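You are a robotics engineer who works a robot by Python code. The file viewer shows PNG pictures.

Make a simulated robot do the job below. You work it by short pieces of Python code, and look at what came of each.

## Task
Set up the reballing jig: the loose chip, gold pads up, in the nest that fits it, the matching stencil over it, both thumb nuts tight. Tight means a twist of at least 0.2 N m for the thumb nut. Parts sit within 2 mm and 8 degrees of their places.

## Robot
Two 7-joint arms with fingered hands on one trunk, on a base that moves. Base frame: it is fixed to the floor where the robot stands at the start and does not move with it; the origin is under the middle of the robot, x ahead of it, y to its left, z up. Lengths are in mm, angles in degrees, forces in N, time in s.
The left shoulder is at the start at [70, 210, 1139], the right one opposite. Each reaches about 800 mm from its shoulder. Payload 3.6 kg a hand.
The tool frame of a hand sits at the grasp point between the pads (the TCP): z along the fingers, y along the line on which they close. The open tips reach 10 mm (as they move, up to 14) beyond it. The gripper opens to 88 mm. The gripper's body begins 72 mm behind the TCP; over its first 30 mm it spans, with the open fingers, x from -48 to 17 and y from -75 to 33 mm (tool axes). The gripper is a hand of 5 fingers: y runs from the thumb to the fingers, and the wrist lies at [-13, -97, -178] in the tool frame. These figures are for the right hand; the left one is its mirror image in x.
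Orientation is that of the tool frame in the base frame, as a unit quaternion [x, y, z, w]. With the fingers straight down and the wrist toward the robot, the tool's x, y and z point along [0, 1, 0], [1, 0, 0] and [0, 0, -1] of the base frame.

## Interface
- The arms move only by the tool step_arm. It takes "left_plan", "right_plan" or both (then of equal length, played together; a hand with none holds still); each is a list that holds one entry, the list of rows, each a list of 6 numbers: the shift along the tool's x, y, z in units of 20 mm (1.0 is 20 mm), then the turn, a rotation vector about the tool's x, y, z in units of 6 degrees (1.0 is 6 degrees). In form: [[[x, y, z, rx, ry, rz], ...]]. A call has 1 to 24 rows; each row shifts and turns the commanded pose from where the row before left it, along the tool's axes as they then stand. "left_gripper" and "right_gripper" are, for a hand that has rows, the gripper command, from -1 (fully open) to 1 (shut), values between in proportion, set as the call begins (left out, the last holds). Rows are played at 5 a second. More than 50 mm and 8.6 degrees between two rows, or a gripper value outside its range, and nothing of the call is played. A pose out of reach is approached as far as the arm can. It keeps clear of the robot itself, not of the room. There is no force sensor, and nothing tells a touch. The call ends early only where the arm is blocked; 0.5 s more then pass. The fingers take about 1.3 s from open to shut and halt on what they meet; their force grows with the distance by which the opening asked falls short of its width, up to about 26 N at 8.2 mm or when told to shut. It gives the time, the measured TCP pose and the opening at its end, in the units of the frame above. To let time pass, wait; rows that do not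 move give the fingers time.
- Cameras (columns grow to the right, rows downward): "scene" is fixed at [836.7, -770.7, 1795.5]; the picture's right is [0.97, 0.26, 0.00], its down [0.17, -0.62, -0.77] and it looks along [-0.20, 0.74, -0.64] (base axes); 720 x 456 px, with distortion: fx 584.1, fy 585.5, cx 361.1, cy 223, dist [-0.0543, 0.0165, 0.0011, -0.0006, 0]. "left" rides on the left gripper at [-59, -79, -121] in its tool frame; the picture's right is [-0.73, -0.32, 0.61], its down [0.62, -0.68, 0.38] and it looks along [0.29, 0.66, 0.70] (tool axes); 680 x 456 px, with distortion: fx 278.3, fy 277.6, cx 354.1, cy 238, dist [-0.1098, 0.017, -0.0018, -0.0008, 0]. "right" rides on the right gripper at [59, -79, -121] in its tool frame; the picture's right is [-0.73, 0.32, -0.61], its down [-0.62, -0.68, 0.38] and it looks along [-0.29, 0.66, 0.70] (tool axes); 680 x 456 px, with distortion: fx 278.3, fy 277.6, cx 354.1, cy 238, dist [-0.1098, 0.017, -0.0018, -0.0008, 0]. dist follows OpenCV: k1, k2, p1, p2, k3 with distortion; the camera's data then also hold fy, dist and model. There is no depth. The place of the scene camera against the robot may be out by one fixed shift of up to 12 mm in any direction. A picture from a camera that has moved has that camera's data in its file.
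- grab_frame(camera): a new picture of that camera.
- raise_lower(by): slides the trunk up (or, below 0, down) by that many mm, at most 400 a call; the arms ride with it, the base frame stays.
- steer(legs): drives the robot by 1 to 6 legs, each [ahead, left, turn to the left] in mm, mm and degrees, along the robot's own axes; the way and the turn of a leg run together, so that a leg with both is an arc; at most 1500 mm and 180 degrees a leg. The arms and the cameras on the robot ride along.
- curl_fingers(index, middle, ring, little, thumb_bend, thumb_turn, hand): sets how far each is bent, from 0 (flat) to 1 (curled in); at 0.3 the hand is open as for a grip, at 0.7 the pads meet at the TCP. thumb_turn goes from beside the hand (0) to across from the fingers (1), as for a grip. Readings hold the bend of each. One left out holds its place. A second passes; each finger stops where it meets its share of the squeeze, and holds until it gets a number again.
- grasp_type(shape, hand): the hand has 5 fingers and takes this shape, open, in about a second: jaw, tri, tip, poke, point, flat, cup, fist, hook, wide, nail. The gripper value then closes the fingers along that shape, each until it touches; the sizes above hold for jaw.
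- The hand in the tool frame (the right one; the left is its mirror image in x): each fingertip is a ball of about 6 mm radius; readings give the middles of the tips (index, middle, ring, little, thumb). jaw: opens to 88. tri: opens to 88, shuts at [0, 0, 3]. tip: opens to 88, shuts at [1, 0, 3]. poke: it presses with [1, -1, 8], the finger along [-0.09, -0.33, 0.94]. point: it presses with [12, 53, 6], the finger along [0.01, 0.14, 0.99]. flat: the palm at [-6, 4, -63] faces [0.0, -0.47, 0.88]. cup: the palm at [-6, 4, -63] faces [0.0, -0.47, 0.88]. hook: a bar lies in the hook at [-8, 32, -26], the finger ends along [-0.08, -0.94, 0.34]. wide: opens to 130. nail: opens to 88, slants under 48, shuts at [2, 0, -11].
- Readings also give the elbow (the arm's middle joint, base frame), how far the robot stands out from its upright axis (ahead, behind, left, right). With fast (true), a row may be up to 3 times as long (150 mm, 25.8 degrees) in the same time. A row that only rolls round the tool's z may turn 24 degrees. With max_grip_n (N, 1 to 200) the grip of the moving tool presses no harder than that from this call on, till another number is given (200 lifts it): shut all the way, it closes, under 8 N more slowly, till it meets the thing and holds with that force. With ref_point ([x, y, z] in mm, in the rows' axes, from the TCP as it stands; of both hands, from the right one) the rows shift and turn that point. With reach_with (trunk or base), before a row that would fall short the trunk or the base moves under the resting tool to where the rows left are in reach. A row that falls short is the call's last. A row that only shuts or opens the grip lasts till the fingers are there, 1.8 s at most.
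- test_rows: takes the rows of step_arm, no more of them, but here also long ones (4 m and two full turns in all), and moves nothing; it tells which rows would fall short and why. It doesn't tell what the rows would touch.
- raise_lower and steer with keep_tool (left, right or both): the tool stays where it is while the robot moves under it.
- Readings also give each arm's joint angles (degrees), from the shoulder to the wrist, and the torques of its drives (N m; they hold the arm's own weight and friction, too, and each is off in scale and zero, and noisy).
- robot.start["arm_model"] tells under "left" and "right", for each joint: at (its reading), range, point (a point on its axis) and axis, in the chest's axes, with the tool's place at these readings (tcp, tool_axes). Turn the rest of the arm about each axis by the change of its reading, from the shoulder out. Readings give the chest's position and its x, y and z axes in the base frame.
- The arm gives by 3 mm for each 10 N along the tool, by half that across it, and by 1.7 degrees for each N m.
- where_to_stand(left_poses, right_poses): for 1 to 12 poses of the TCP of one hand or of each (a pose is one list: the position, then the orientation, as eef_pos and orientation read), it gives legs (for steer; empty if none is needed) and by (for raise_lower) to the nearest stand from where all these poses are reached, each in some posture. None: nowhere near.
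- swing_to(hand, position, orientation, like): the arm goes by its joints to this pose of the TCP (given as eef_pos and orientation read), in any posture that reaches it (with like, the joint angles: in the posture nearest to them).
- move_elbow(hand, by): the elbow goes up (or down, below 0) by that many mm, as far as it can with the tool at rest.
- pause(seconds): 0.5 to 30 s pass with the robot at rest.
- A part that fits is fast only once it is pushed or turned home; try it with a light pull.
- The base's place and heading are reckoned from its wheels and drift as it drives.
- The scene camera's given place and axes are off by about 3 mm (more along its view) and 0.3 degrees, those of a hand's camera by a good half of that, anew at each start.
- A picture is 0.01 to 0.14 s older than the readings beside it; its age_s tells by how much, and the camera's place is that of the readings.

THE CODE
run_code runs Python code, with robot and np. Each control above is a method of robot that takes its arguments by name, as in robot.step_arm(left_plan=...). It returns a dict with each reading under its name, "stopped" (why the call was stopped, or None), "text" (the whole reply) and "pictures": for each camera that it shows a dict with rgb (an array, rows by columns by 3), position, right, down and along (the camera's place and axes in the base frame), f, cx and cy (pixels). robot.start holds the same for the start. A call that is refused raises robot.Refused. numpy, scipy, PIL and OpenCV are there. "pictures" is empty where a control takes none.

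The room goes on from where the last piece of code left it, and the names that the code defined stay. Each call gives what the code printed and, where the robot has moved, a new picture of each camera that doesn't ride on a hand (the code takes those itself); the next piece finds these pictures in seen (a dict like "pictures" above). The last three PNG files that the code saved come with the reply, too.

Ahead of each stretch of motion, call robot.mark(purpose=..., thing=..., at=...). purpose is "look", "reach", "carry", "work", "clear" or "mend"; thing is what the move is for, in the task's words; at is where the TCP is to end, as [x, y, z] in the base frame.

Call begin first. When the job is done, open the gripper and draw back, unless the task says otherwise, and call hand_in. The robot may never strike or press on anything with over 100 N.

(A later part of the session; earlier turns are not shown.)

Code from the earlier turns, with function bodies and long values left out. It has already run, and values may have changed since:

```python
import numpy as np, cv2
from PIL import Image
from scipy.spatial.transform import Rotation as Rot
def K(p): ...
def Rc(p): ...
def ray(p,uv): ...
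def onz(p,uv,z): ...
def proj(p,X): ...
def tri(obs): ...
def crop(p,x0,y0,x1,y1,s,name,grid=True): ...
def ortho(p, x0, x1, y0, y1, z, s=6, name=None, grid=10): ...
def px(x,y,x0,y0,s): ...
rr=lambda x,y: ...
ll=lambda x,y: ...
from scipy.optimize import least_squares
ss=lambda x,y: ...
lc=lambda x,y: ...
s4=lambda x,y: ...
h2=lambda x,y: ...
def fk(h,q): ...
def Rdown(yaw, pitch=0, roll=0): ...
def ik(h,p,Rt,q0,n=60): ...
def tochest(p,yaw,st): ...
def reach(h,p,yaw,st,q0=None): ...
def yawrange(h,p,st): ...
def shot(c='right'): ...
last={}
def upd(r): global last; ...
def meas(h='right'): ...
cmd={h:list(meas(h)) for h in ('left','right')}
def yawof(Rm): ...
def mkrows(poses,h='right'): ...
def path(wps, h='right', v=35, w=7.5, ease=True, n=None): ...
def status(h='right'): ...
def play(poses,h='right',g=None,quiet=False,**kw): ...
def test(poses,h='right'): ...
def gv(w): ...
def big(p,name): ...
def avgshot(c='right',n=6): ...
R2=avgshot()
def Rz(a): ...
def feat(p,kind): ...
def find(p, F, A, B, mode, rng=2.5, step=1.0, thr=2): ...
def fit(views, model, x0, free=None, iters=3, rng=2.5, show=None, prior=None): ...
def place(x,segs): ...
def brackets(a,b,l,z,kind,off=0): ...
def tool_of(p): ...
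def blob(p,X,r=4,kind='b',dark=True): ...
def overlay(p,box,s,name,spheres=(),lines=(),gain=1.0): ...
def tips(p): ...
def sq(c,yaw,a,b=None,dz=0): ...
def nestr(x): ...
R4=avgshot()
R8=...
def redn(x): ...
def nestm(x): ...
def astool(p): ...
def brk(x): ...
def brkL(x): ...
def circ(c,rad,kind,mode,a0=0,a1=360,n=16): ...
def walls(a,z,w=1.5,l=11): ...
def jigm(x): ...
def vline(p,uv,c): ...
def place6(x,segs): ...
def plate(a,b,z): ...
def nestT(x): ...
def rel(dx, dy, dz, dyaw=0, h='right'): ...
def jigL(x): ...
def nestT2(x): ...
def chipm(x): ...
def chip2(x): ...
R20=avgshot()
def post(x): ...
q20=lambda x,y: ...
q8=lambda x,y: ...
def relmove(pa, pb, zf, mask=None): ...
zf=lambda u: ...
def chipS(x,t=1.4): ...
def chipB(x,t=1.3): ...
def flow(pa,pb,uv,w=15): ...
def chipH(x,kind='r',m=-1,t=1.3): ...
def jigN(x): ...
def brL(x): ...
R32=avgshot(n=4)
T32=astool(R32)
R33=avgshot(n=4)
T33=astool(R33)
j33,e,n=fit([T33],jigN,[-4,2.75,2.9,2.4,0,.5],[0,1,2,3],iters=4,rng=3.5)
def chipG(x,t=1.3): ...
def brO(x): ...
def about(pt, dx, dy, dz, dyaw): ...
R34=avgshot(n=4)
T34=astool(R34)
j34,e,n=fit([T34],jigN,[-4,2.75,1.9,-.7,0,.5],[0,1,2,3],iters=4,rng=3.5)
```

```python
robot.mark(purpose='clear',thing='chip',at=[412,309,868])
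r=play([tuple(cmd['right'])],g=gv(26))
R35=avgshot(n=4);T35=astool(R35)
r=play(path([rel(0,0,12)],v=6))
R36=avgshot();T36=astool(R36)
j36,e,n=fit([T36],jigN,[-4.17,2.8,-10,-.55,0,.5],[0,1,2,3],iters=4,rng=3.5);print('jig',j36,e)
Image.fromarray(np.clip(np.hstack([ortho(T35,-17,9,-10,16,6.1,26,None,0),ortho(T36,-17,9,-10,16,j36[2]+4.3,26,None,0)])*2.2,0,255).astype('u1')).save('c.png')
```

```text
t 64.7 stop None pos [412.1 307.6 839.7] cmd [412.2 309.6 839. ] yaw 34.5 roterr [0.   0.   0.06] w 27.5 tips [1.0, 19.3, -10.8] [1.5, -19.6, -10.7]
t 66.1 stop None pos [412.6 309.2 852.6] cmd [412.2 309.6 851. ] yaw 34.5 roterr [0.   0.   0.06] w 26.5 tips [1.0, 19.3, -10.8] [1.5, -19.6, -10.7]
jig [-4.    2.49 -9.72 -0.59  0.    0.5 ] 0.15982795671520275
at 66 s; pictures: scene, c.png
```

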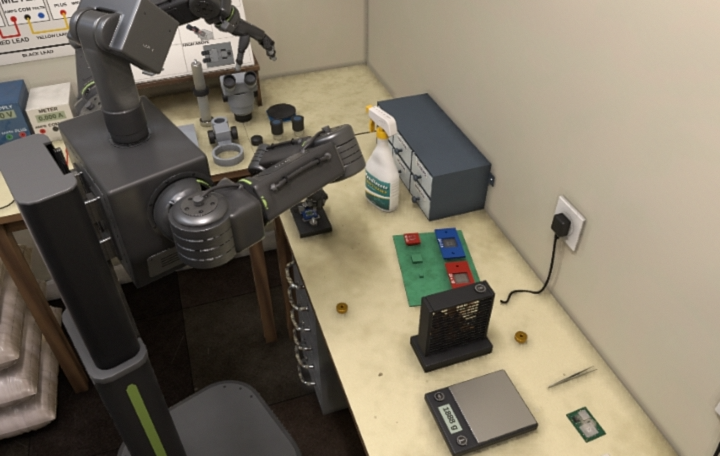

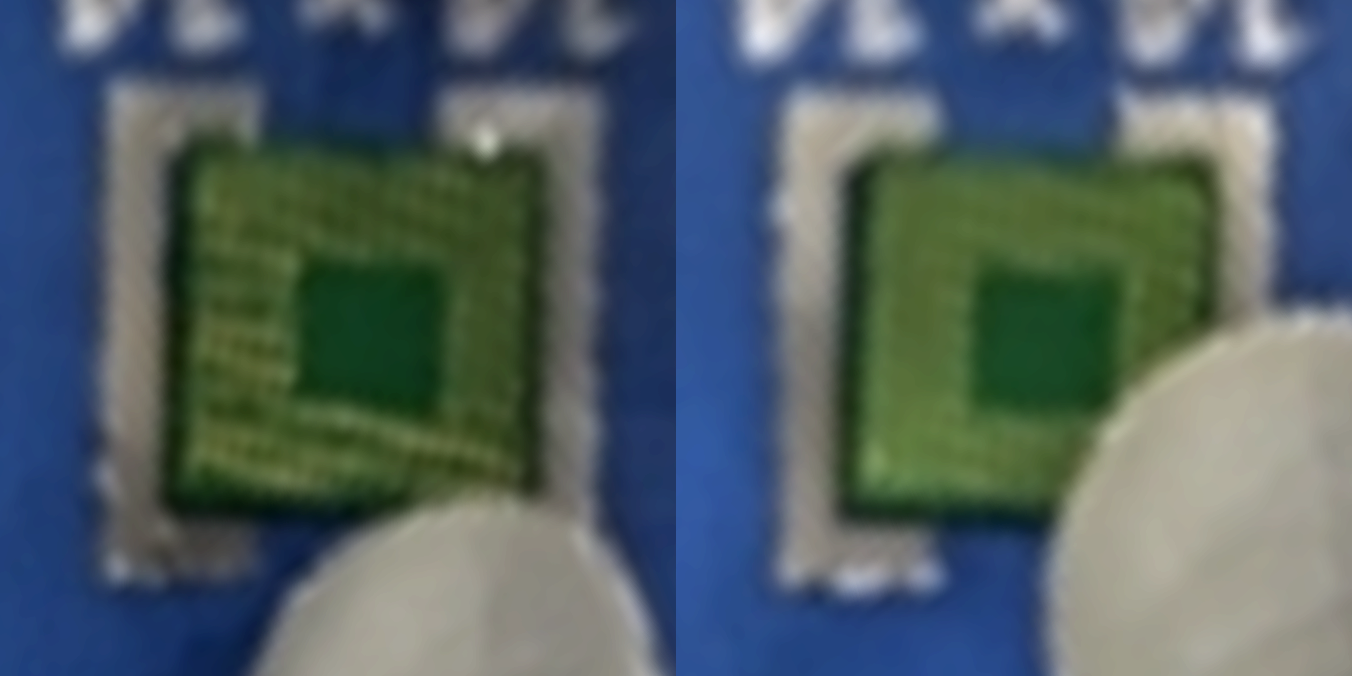

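```python
def stm(x):
    a,b,t,w=x[4],x[5],x[6],x[7]
    s=[((a,-b+3,0),(a,b-3,0),'blue',1),((a-3,b,0),(-a+3,b,0),'blue',1),((-a,b-3,0),(-a,-b+3,0),'b',1),((-a+3,-b,0),(a-3,-b,0),'blue',1),((-a,b-3,-t),(-a,-b+3,-t),'blue',1)]
    s+=[((w,-w+3,0),(w,w-3,0),'b',-1),((w-3,w,0),(-w+5,w,0),'blue',-1),((-w+5,-w,0),(w-3,-w,0),'blue',-1)]
    return place(x,s)
for p in (R2,R4,R8,R20): print(*fit([p],stm,[769,297.6,839.5,21.6,24,53,4.3,16],[0,1,3,4,5,6,7],rng=4,iters=4,show='a.png' if p is R4 else None))
robot.mark(purpose='reach',thing='stencil',at=[769,298,838])
pp=path([((416,307,874),Rdown(34)),((470,285,890),Rdown(32)),((640,270,895),Rdown(25)),((768,297.5,878),Rdown(21.6))],v=38)
t_=robot.test_rows(right_plan=[mkrows(pp+[(np.array([768,297.5,833.]),Rdown(21.6))])])['text'];print(t_,len(pp))
```

```text
[771.05 298.65 839.5   21.45  27.2   52.01   1.72  16.93] 0.28392964344287686 459
[768.44 297.45 839.5   21.43  26.77  51.74   0.1   16.9 ] 0.17094773969803662 416
[767.87 299.17 839.5   21.35  26.86  51.56   0.2   16.89] 0.2031472724726134 450
[766.65 295.35 839.5   21.52  26.51  51.23   0.16  16.79] 0.23891978316928097 439
every row is in reach
right fingertips at the last pose, as now bent (base frame): [[786.0, 304.0, 846.0], [768.0, 289.0, 875.0], [771.0, 275.0, 881.0], [774.0, 265.0, 887.0], [749.0, 290.0, 846.0]] 12
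at 66 s; pictures: scene, a.png
```

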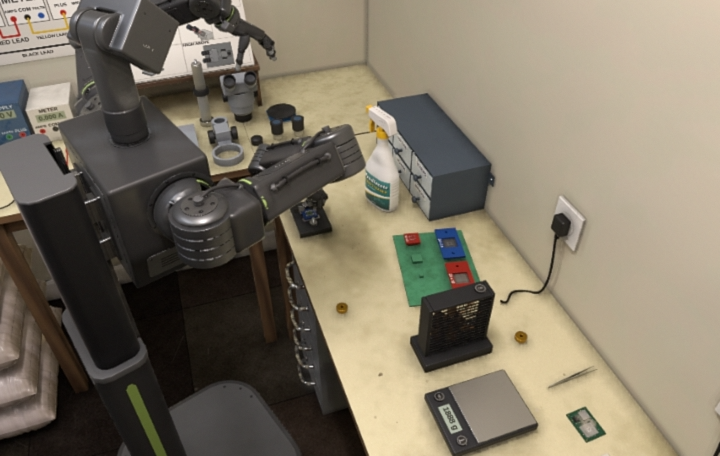

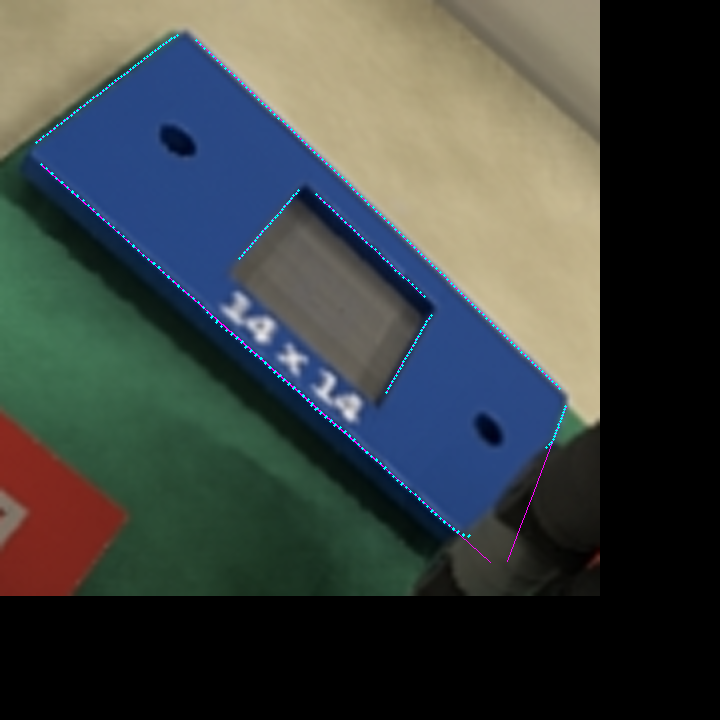

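```python
r=play(pp)
r=upd(robot.grasp_type(shape='tri',hand='right'));print(r['right_fingertips'],r['right_bend'])
R37=avgshot();T37=astool(R37);print(tool_of(R37)[0],last['right_joint angles'],last['right_elbow'])
big(R37,'r.png')
```

```text
t 69.0 stop None pos [767.8 294.7 880.8] cmd [768.  297.5 878. ] yaw 21.8 roterr [0.   0.   0.16] w 26.5 tips [1.0, 19.3, -10.8] [1.5, -19.6, -10.7]
[[6.4, 48.3, 3.9], [-8.6, 43.8, 1.8], [-20.6, -6.1, -46.3], [-30.9, -5.8, -52.0], [1.1, -48.9, 1.4]] [0.33, 0.35, 0.95, 0.96, 0.35, 0.98]
[768.34 296.07 881.95] [93.2, 25.8, -122.6, 74.3, 59.1, -58.5, 98.2] [687.4, -16.6, 1197.7]
at 73 s; pictures: scene, r.png
```

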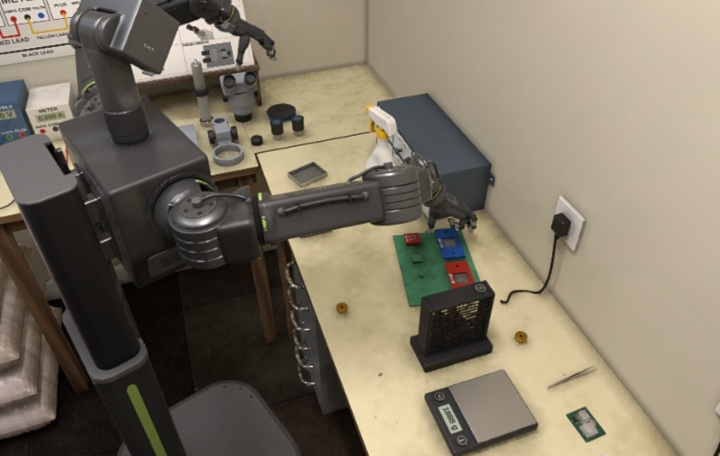

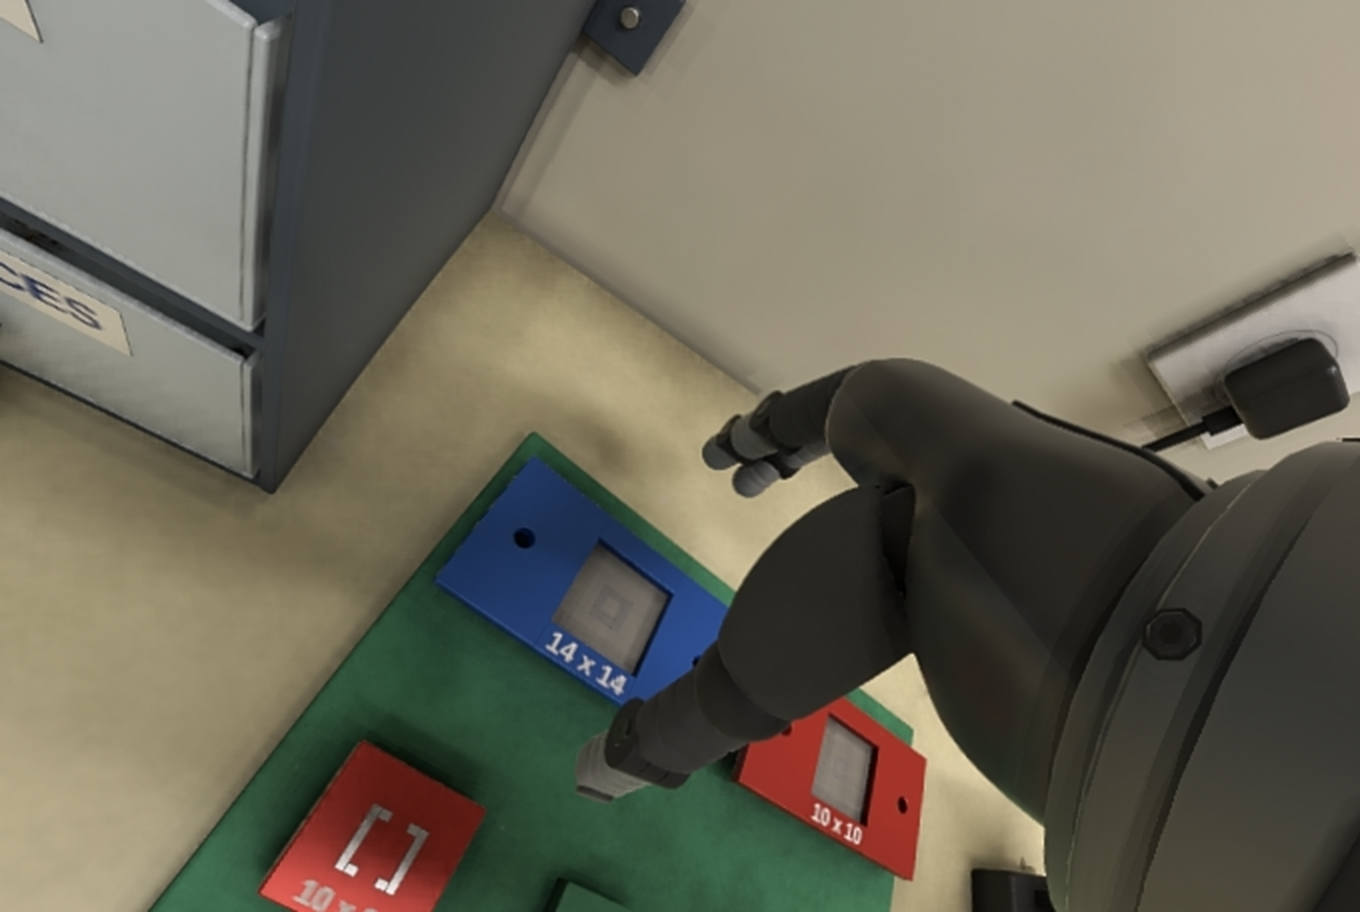

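```python
def stH(x,hr=3.0,right=False,far=(-40,49),near=(49,0)):
    a,b,w=27,52,17
    s=[((a,far[0],0),(a,far[1],0),'blue',1),((a-3,b,0),(-a+3,b,0),'blue',1),((-a,near[0],0),(-a,near[1],0),'b',1)]
    s+=[((w,-w+3,0),(w,w-3,0),'b',-1),((w-3,w,0),(-w+5,w,0),'blue',-1),((-w+5,-w,0),(w-3,-w,0),'b',-1)]
    s+=circ((0,38,0),hr,'b',-1,0,360,8)
    return place6(x,s)
s37,e,n=fit([T37],lambda x:stH(x,x[6],far=(-30,49)),[1,1.5,-42.4,-.3,0,0,3],[0,1,2,3,6],rng=4,iters=4,show='a.png');print(s37,e,n)
print(*fit([T37],lambda x:stH(x,x[6],far=(-30,49)),[1,1.5,-42.4,-.3,0,0,3],[0,1,3,6],rng=4,iters=4))
print('red nest',*fit([T37],lambda x:redn(x)[:2]+redn(x)[3:],[-85,24,-40.5,-.3,18,6.3,.7],[0,1,2,3],rng=4,iters=4))
```

```text
[  2.42   0.96 -42.28  -0.44   0.     0.     3.26] 0.15339925016239592 268
[  2.49   0.94 -42.4   -0.42   0.     0.     3.26] 0.16017767110329229 272
red nest [-85.51  26.65 -37.34  -0.31  18.     6.3    0.7 ] 0.3637296121695683 105
at 73 s; pictures: a.png
```

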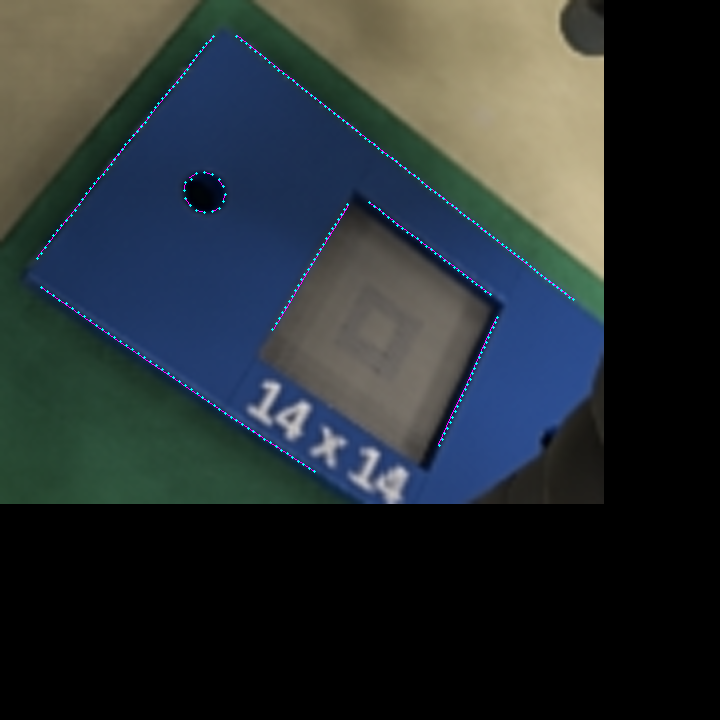

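```python
r=play(path([rel(4.4,0.2,-25,-0.4),rel(4.4,0.2,-44.5,-0.4)],v=15),g=gv(68));print(r['right_fingertips'],r['right_joint torques'])
R38=avgshot();T38=astool(R38);print(tool_of(R38)[0])
s38,e,n=fit([T38],lambda x:stH(x,3.26,far=(12,49),near=(49,12))[:3]+stH(x,3.26)[4:5]+stH(x,3.26)[6:],[-2,.7,2.2,0,0,0],[0,1,2,3],rng=4,iters=4);print(s38,e,n)
overlay(R38,(240,170,420,390),5,'a.png',tips(R38),[],1.6);
```

```text
t 76.0 stop None pos [772.5 299.  835.7] cmd [772.  299.3 833.5] yaw 21.2 roterr [-0.09  0.06 -0.01] w 65.9 tips [7.3, 39.4, 3.4] [-0.3, -40.9, 2.2]
[[7.3, 39.4, 3.4], [-7.4, 40.0, 3.6], [-20.6, -6.1, -46.3], [-30.9, -5.8, -52.0], [-0.3, -40.9, 2.2]] [15.73, -0.34, 5.34, -1.12, -0.51, 0.02, 0.02]
[773.44 299.85 835.96]
[-2.47 -0.42  2.52  0.19  0.    0.  ] 0.17108220556223072 163
at 76 s; pictures: scene, a.png
```

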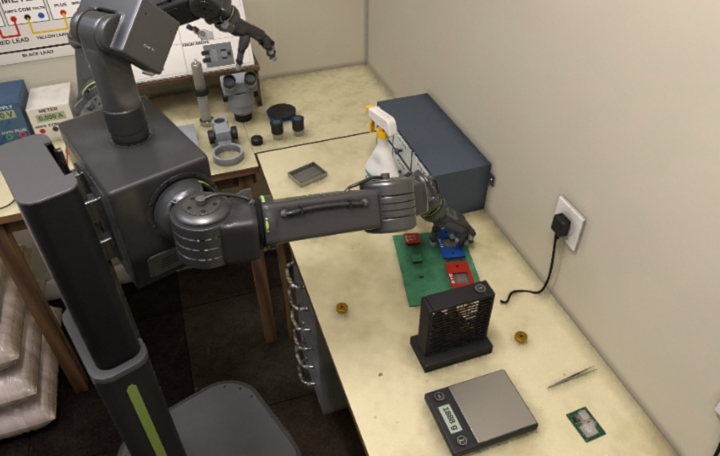

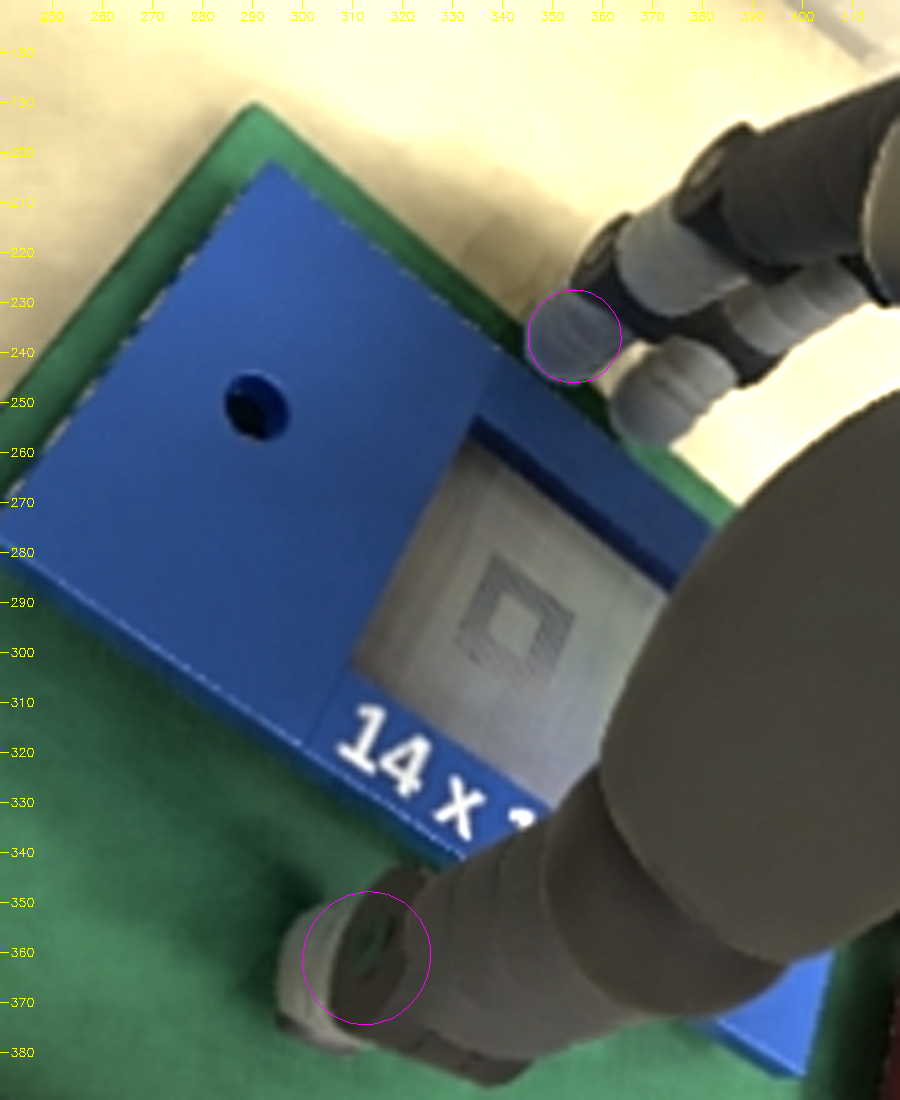

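```python
r=play([rel(0,0,0.6)],g=1,max_grip_n=8)
r=play([tuple(cmd['right'])],g=1);print(r['right_fingertips'])
R39=avgshot(n=4);T39=astool(R39)
robot.mark(purpose='carry',thing='stencil',at=[412,309,850])
r=play([rel(0,0,d) for d in (4,11,19)]);print(r['right_fingertips'])
R40=avgshot(n=4);T40=astool(R40)
def stG(x): 
    s=stH(x,3.26,far=(16,49),near=(49,14));return s[:3]+s[3:5]+s[6:]
for T_ in (T39,T40): print(*fit([T_],stG,[-2.5,-.4,2,0,0,0],rng=4,iters=4,show='b.png'))
Image.fromarray(np.hstack([overlay(p,(240,190,410,390),4,None,[],[],1.6) for p in (R39,R40)])).save('a.png')
```

```text
t 78.4 stop None pos [773.1 298.8 836.5] cmd [772.  299.3 834.1] yaw 21.2 roterr [-0.09  0.06 -0.01] w 39.6 tips [8.0, 28.8, 3.1] [0.2, -26.8, 3.8]
t 78.7 stop None pos [773.1 298.9 836.6] cmd [772.  299.3 834.1] yaw 21.2 roterr [ 0.    0.   -0.01] w 39.4 tips [7.1, 26.2, 2.8] [0.6, -26.2, 2.7]
[[7.1, 26.2, 2.8], [-8.1, 23.1, 1.4], [-21.1, -3.7, -55.5], [-31.1, -5.5, -58.9], [0.6, -26.2, 2.7]]
t 79.8 stop None pos [771.1 300.2 854.9] cmd [772.  299.3 853.1] yaw 21.2 roterr [ 0.    0.   -0.01] w 39.2 tips [6.7, 27.9, 3.0] [0.4, -26.0, 1.9]
[[6.7, 27.9, 3.0], [-8.1, 23.1, 1.4], [-20.8, -3.3, -55.2], [-31.1, -5.5, -58.9], [0.4, -26.0, 1.9]]
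[-10.25   0.77   6.06   2.69   4.11 -15.04] 0.25004020643489644 75
[-4.63  0.26  7.95  1.82 -1.23 13.99] 0.4502524650729415 97
at 80 s; pictures: scene, b.png, a.png
```

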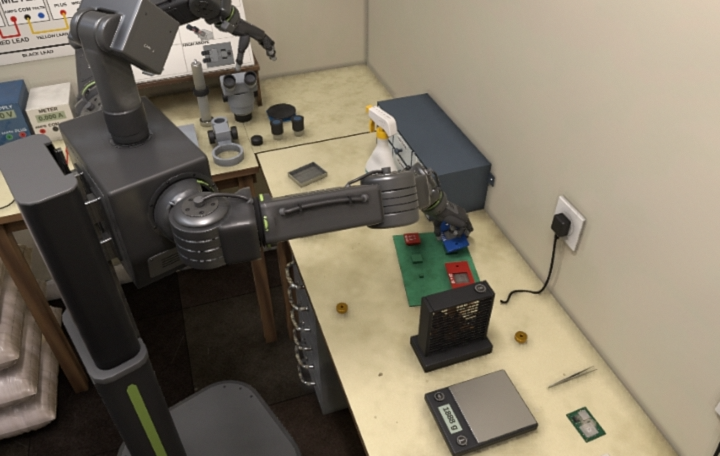

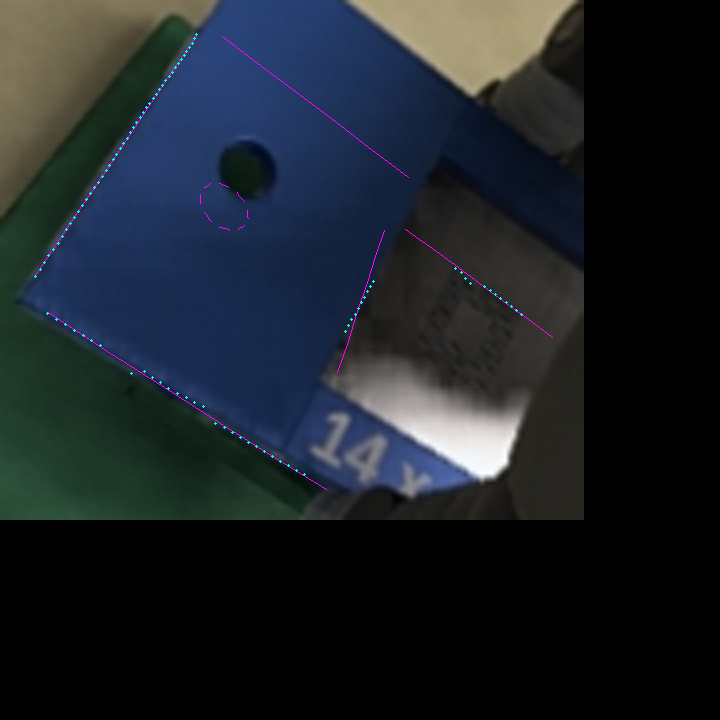

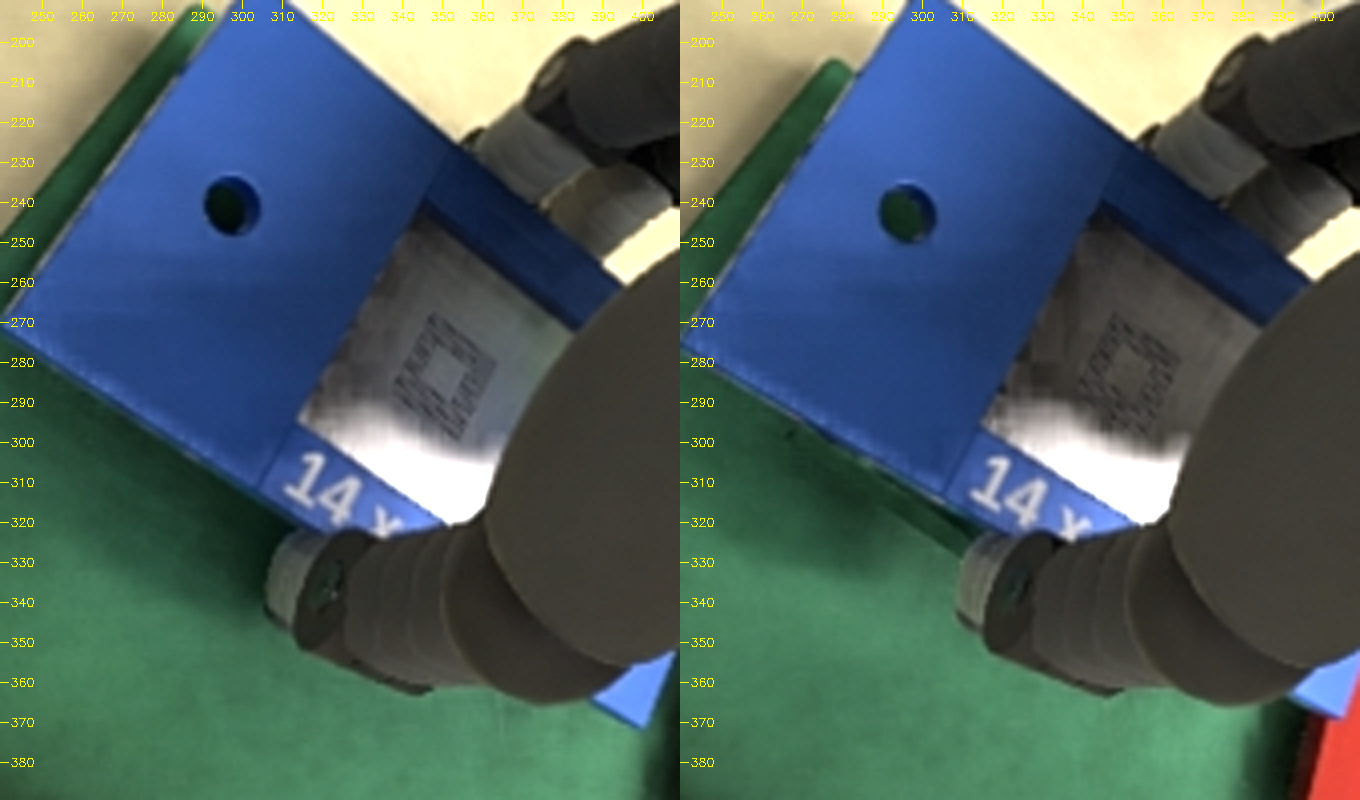

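```python
def pnp(T_,uvs,P,x0):
    def res(x):
        Rm=Rz(x[3])@Rot.from_euler('xy',x[4:6],degrees=True).as_matrix();return (proj(T_,np.array(P)@Rm.T+x[:3])-uvs).ravel()
    o=least_squares(res,x0);return o.x,o.fun
o4=lambda x,y:px(x-680,y,240,190,4)
x,f=pnp(T40,np.array([o4(907,213),o4(1100,197),o4(978,428),o4(683,345),o4(1343,716),o4(1128,141),o4(941,492)]),[(0,38,0),(17,17,0),(-17,17,0),(-27,52,0),(-27,-52,0),(27,17,0),(-27,17,0)],[0,0,8,0,0,-15]);print(x,f)
def stG2(x):
    s=stH(x,3.26,far=(-10,49),near=(49,16));return s[:3]+s[4:5]+s[6:]+place6(x,[((-27,-44,0),(-27,-50,0),'b',1),((-25,-52,0),(-18,-52,0),'blue',1)])
s40,e,n=fit([T40],stG2,x,rng=2.5,iters=4,show='b.png');print(s40,e,n)
s39,e,n=fit([T39],stG2,x,rng=4,iters=5);print(s39,e,n)
```

```text
[  2.39   0.6    8.93   4.86  -1.59 -15.84] [-0.12  0.62 -0.36  0.4   0.47 -1.49 -0.27 -0.17 -0.1   0.    0.4  -0.2   0.    0.84]
[  0.94   0.92  10.31   4.85  -0.51 -16.04] 0.4536234806905733 190
[  1.42   1.06   9.54   2.67   1.48 -14.47] 0.19995571528395722 188
at 80 s; pictures: b.png
```

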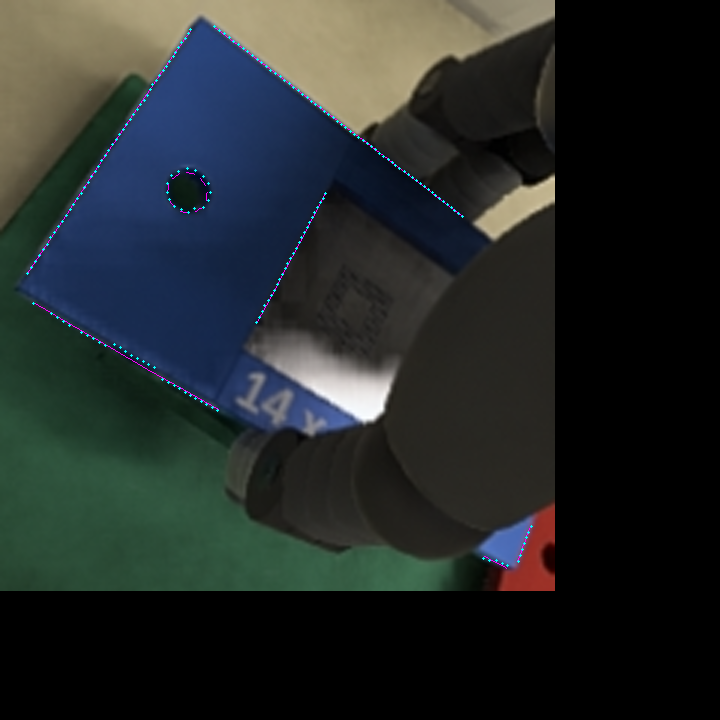

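```python
r=upd(robot.pause(seconds=2.0));status();print(r['right_fingertips'])
R41=avgshot(n=4);T41=astool(R41)
s41,e,n=fit([T41],stG2,s40,rng=3,iters=4,show='b.png');print(s40,s41,e,n)
print(flow(R40,R41,[(296,243),(345,239),(314,297),(243,276),(325,308),(312,342),(370,228)],11))
Image.fromarray(np.hstack([overlay(p,(230,170,420,390),3,None,[],[],1.6) for p in (R40,R41)])).save('a.png')
```

```text
t 81.8 stop None pos [771.2 300.1 854.9] cmd [772.  299.3 853.1] yaw 21.2 roterr [ 0.    0.   -0.01] w 39.1 tips [7.4, 27.2, 2.7] [0.4, -26.0, 1.9]
[[7.4, 27.2, 2.7], [-8.1, 23.1, 1.4], [-20.8, -3.3, -55.2], [-31.1, -5.5, -58.9], [0.4, -26.0, 1.9]]
[  0.94   0.92  10.31   4.85  -0.51 -16.04] [  1.35   1.13  10.33   4.21   0.51 -15.87] 0.5104267251066422 193
[[ 0.94 -1.04]
 [ 0.81 -0.14]
 [-1.35 -1.31]
 [-2.82 -3.28]
 [-0.43 -0.63]
 [-0.87 -0.99]
 [ 0.02 -0.13]]
at 82 s; pictures: scene, b.png, a.png
```

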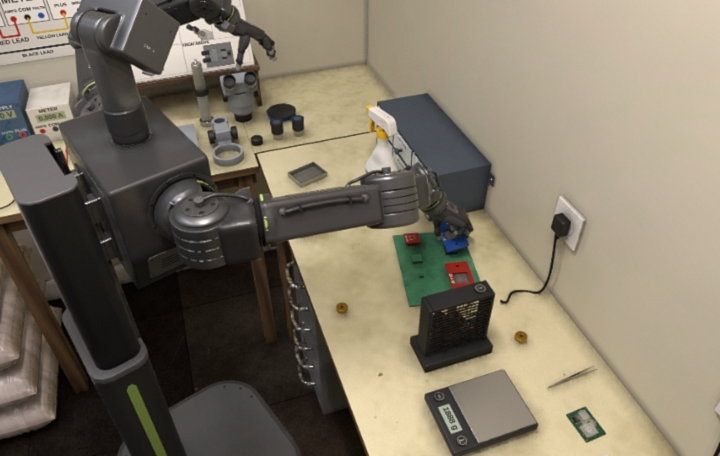

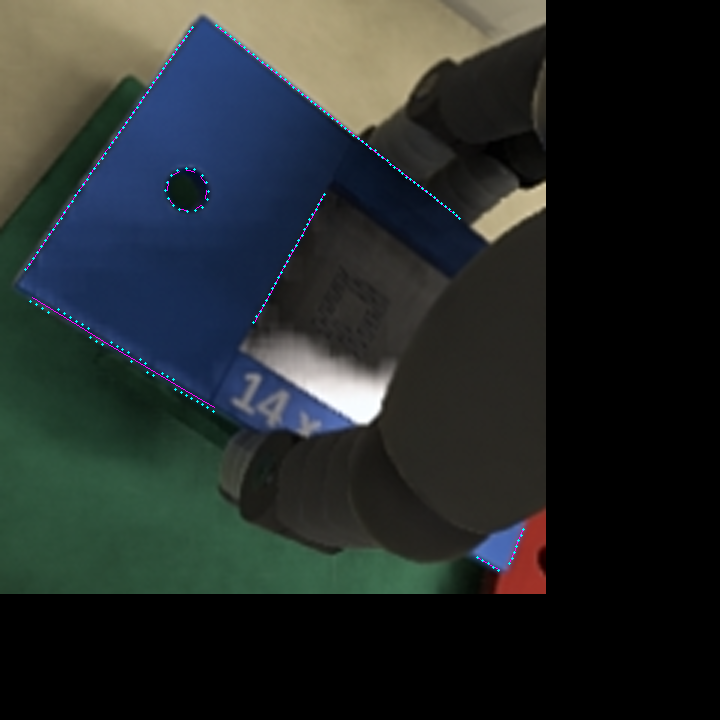

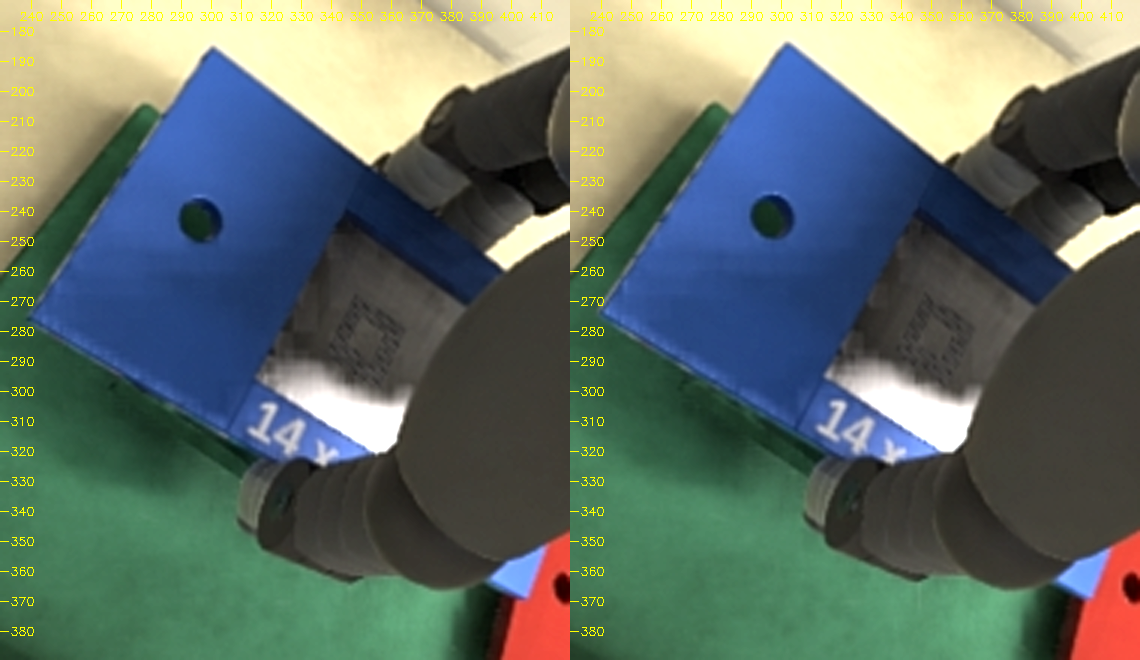

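```python
FF=np.array([[0,1,0],[1,0,0],[0,0,-1.]])
def R6(x): return Rz(x[3])@Rot.from_euler('xy',x[4:6],degrees=True).as_matrix()
def Ry(a): return Rot.from_euler('y',a,degrees=True).as_matrix()
JW=np.array([407.5,309.4,841.3])
def handfor(s,P,Rw,pt=(0,0,-4.2)):
    # hand pose that puts point pt of the held thing (pose s in the upright tool frame) at P with turn Rw
    RU=Rw@R6(s).T;return np.array(P)-RU@(np.array(s[:3])+R6(s)@np.array(pt)),RU@FF
Rw=Rz(33.8)@Ry(-7)
h1=handfor(s41,JW+[0,0,45],Rw);h2_=handfor(s41,JW+[0,0,27],Rw);h3=handfor(s41,JW+[0,0,14],Rw)
print(h1[0],h2_[0],yawof(h1[1]))
Rmid=cmd['right'][1]@Rot.from_rotvec(.5*Rot.from_matrix(cmd['right'][1].T@h1[1]).as_rotvec()).as_matrix()
pp=path([((755,294,875),cmd['right'][1]),((620,280,884),Rmid),((h1[0][0]+20,h1[0][1]-3,884),h1[1]),(h1[0]+[0,0,-3],h1[1]),h2_],v=24)
t_=robot.test_rows(right_plan=[mkrows(pp+[h3])])['text'];print(t_,len(pp))
if t_.startswith('every row'):
    r=play(pp);print(r['right_joint angles'],r['right_fingertips'])
    R42=avgshot(n=3);T42=astool(R42)
    overlay(R42,(190,150,420,390),4,'a.png',[],[],1.5)
    s42,e,n=fit([T42],stG2,s41,rng=4,iters=5,show='b.png');print(s42,e,n)
```

```text
[405.19 306.52 880.49] [405.19 306.52 862.49] 29.398750746194956
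every row is in reach
right fingertips at the last pose, as now bent (base frame): [[425.0, 325.0, 844.0], [429.0, 310.0, 846.0], [420.0, 291.0, 907.0], [424.0, 282.0, 911.0], [383.0, 293.0, 853.0]] 19
t 86.3 stop None pos [405.3 305.7 865.7] cmd [405.2 306.5 862.5] yaw 29.2 roterr [-0.02  0.12 -0.24] w 30.2 tips [7.1, 21.1, 2.7] [1.1, -20.4, 1.5]
[91.6, -6.3, -116.2, 90.4, 67.3, -80.0, 126.9] [[7.1, 21.1, 2.7], [-7.6, 18.3, 2.4], [-20.8, -3.3, -55.2], [-31.1, -5.5, -58.9], [1.1, -20.4, 1.5]]
[-18.65  -2.01  12.02  -5.07 -10.58  48.56] 0.35020413436361914 78
at 86 s; pictures: scene, a.png, b.png
```

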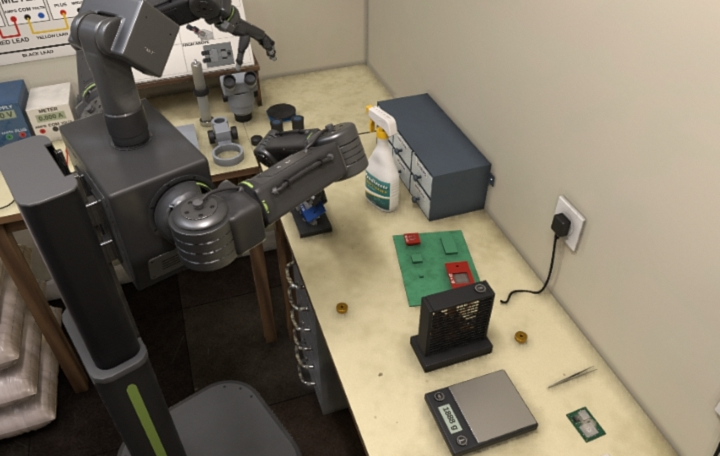

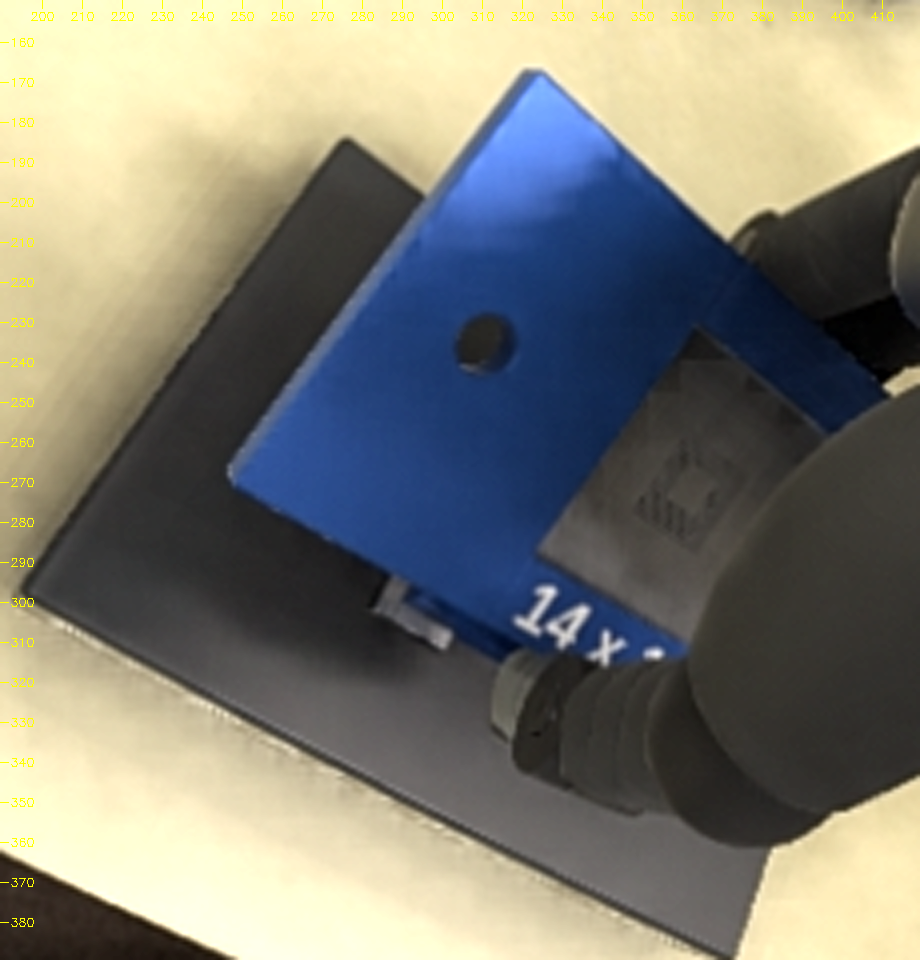

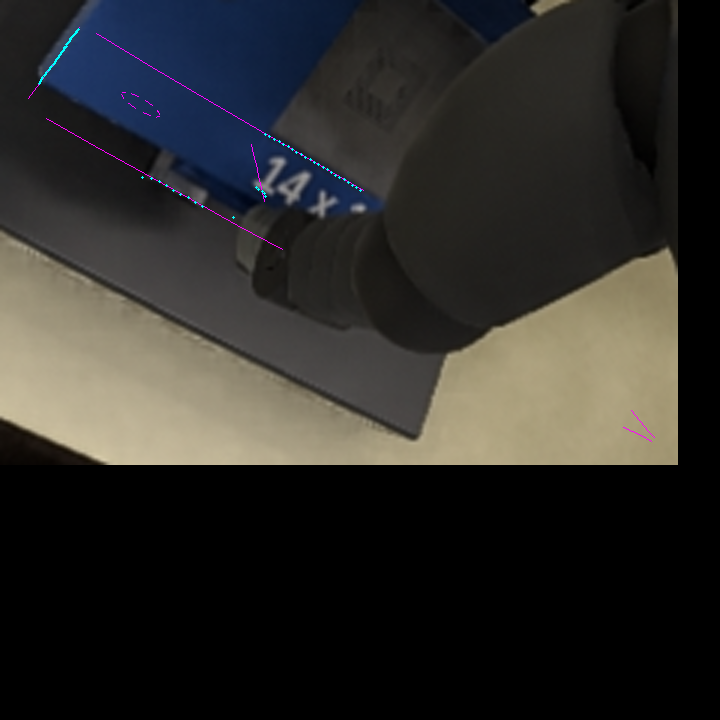

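```python
o4=lambda x,y:px(x,y,190,150,4)
x,f=pnp(T42,np.array([o4(486,343),o4(695,325),o4(537,552),o4(236,484),o4(541,71)]),[(0,38,0),(17,17,0),(-17,17,0),(-27,52,0),(27,52,0)],[0,0,15,0,0,-30]);print(x,f)
def stG3(x):
    a,b,w=27,52,17
    return place6(x,[((a,2,0),(a,49,0),'blue',1),((a-3,b,-4.2),(-a+3,b,-4.2),'gray',2),((-a,49,0),(-a,18,0),'blue',1),((w-3,w,0),(-w+3,w,0),'blue',-1),((-w,w-3,0),(-w,-3,0),'blue',-1),((w,-2,0),(w,w-3,0),'blue',-1)]+circ((0,38,0),3.26,'blue',-1,30,200,6))
s42,e,n=fit([T42],stG3,x,rng=2.5,iters=4,show='b.png');print(s42,e,n)
R43=shot();print(flow(R42,R43,[(311,236),(364,232),(324,288),(249,270),(324,168),(315,322)],11))
L43=avgshot('left');crop(L43,560,170,680,320,6,'a.png')
p,Rm=cmd['right'];RU=Rm@FF
Rs=RU@R6(s42);print('world tilt',Rot.from_matrix(Rs).as_euler('ZYX',degrees=True))
for nm,pt in (('centre',(0,0,-4.2)),('near',(-27,0,-4.2)),('far',(27,0,-4.2)),('holeL',(0,38,-4.2)),('holeR',(0,-38,-4.2))): print(nm,Rz(-33.8)@(p+RU@(s42[:3]+R6(s42)@np.array(pt))-JW))
for i in (0,1,4): print('tip',Rz(-33.8)@(p+RU@(FF@np.array(last['right_fingertips'][i])+[-.8,.5,.8])-JW))
```

```text
[  4.23   0.93  17.39   4.29  12.45 -35.64] [ 0.49  0.29  0.19 -0.36 -0.57  0.26  0.15 -0.16 -0.28 -0.03]
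[  3.19   1.22  18.51   4.12  11.87 -37.4 ] 0.18832399677414766 195
[[ 0.04 -0.03]
 [-0.11 -0.1 ]
 [ 0.01 -0.03]
 [ 0.02 -0.02]
 [ 0.01 -0.01]
 [ 0.01 -0.  ]]
world tilt [ 33.93 -28.53  11.28]
centre [ 4.53  0.85 35.36]
near [-19.19   0.79  22.46]
far [28.25  0.9  48.25]
holeL [ 0.9  38.1  41.89]
holeR [  8.16 -36.41  28.82]
tip [16.75  4.91 16.06]
tip [12.95 -9.53 17.08]
tip [-24.4    2.08  23.72]
at 86 s; pictures: b.png, a.png
```

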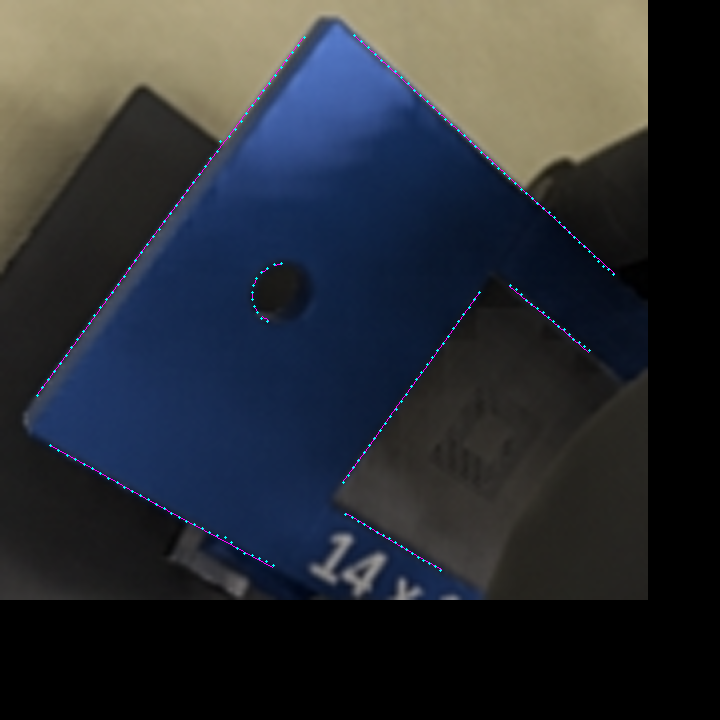

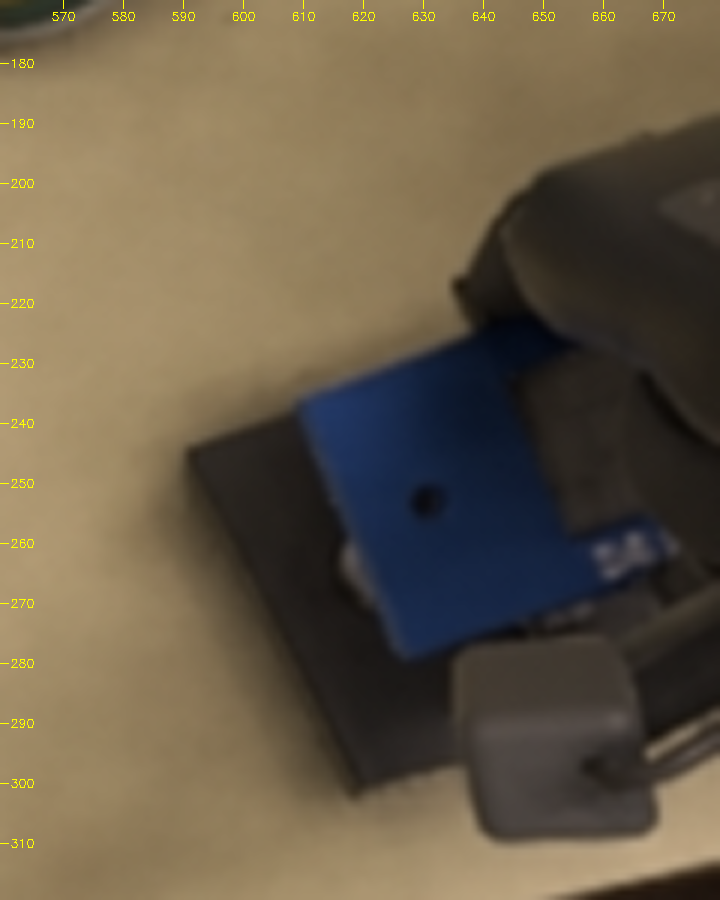

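```python
robot.mark(purpose='mend',thing='stencil',at=[500,225,832])
p,Rm=cmd['right']
Rv=Rdown(30)
pp=path([(p+[0,0,20],Rm),((470,250,880),Rv),((497,222,862),Rv),((500,220,840),Rv)],v=22)
t_=robot.test_rows(right_plan=[mkrows(pp)])['text'];print(t_,len(pp))
r=play(pp,g=1,max_grip_n=5);print(r['right_fingertips'])
R44=avgshot(n=3);T44=astool(R44);print(tool_of(R44)[0])
overlay(R44,(190,130,420,390),4,'a.png',[],[],1.3)
print(flow(R43,R44,[(311,236),(364,232),(324,288),(249,270),(324,168),(315,322)],11))
```

```text
every row is in reach
right fingertips at the last pose, as now bent (base frame): [[515.0, 236.0, 839.0], [520.0, 221.0, 840.0], [508.0, 199.0, 897.0], [512.0, 190.0, 901.0], [483.0, 210.0, 840.0]] 10
t 88.7 stop None pos [499.7 217.4 842.1] cmd [500. 220. 840.] yaw 30.0 roterr [ 0.04 -0.16 -0.  ] w 30.8 tips [7.1, 21.1, 2.7] [0.7, -20.3, 1.5]
[[7.1, 21.1, 2.7], [-7.6, 20.1, 2.0], [-21.0, -2.7, -54.3], [-31.1, -5.5, -58.9], [0.7, -20.3, 1.5]]
[498.22 219.8  842.27]
[[  13.94   37.61]
 [  16.05   56.26]
 [   3.03    0.56]
 [-257.9   122.87]
 [   0.38    1.25]
 [  30.45  -52.16]]
at 89 s; pictures: scene, a.png
```

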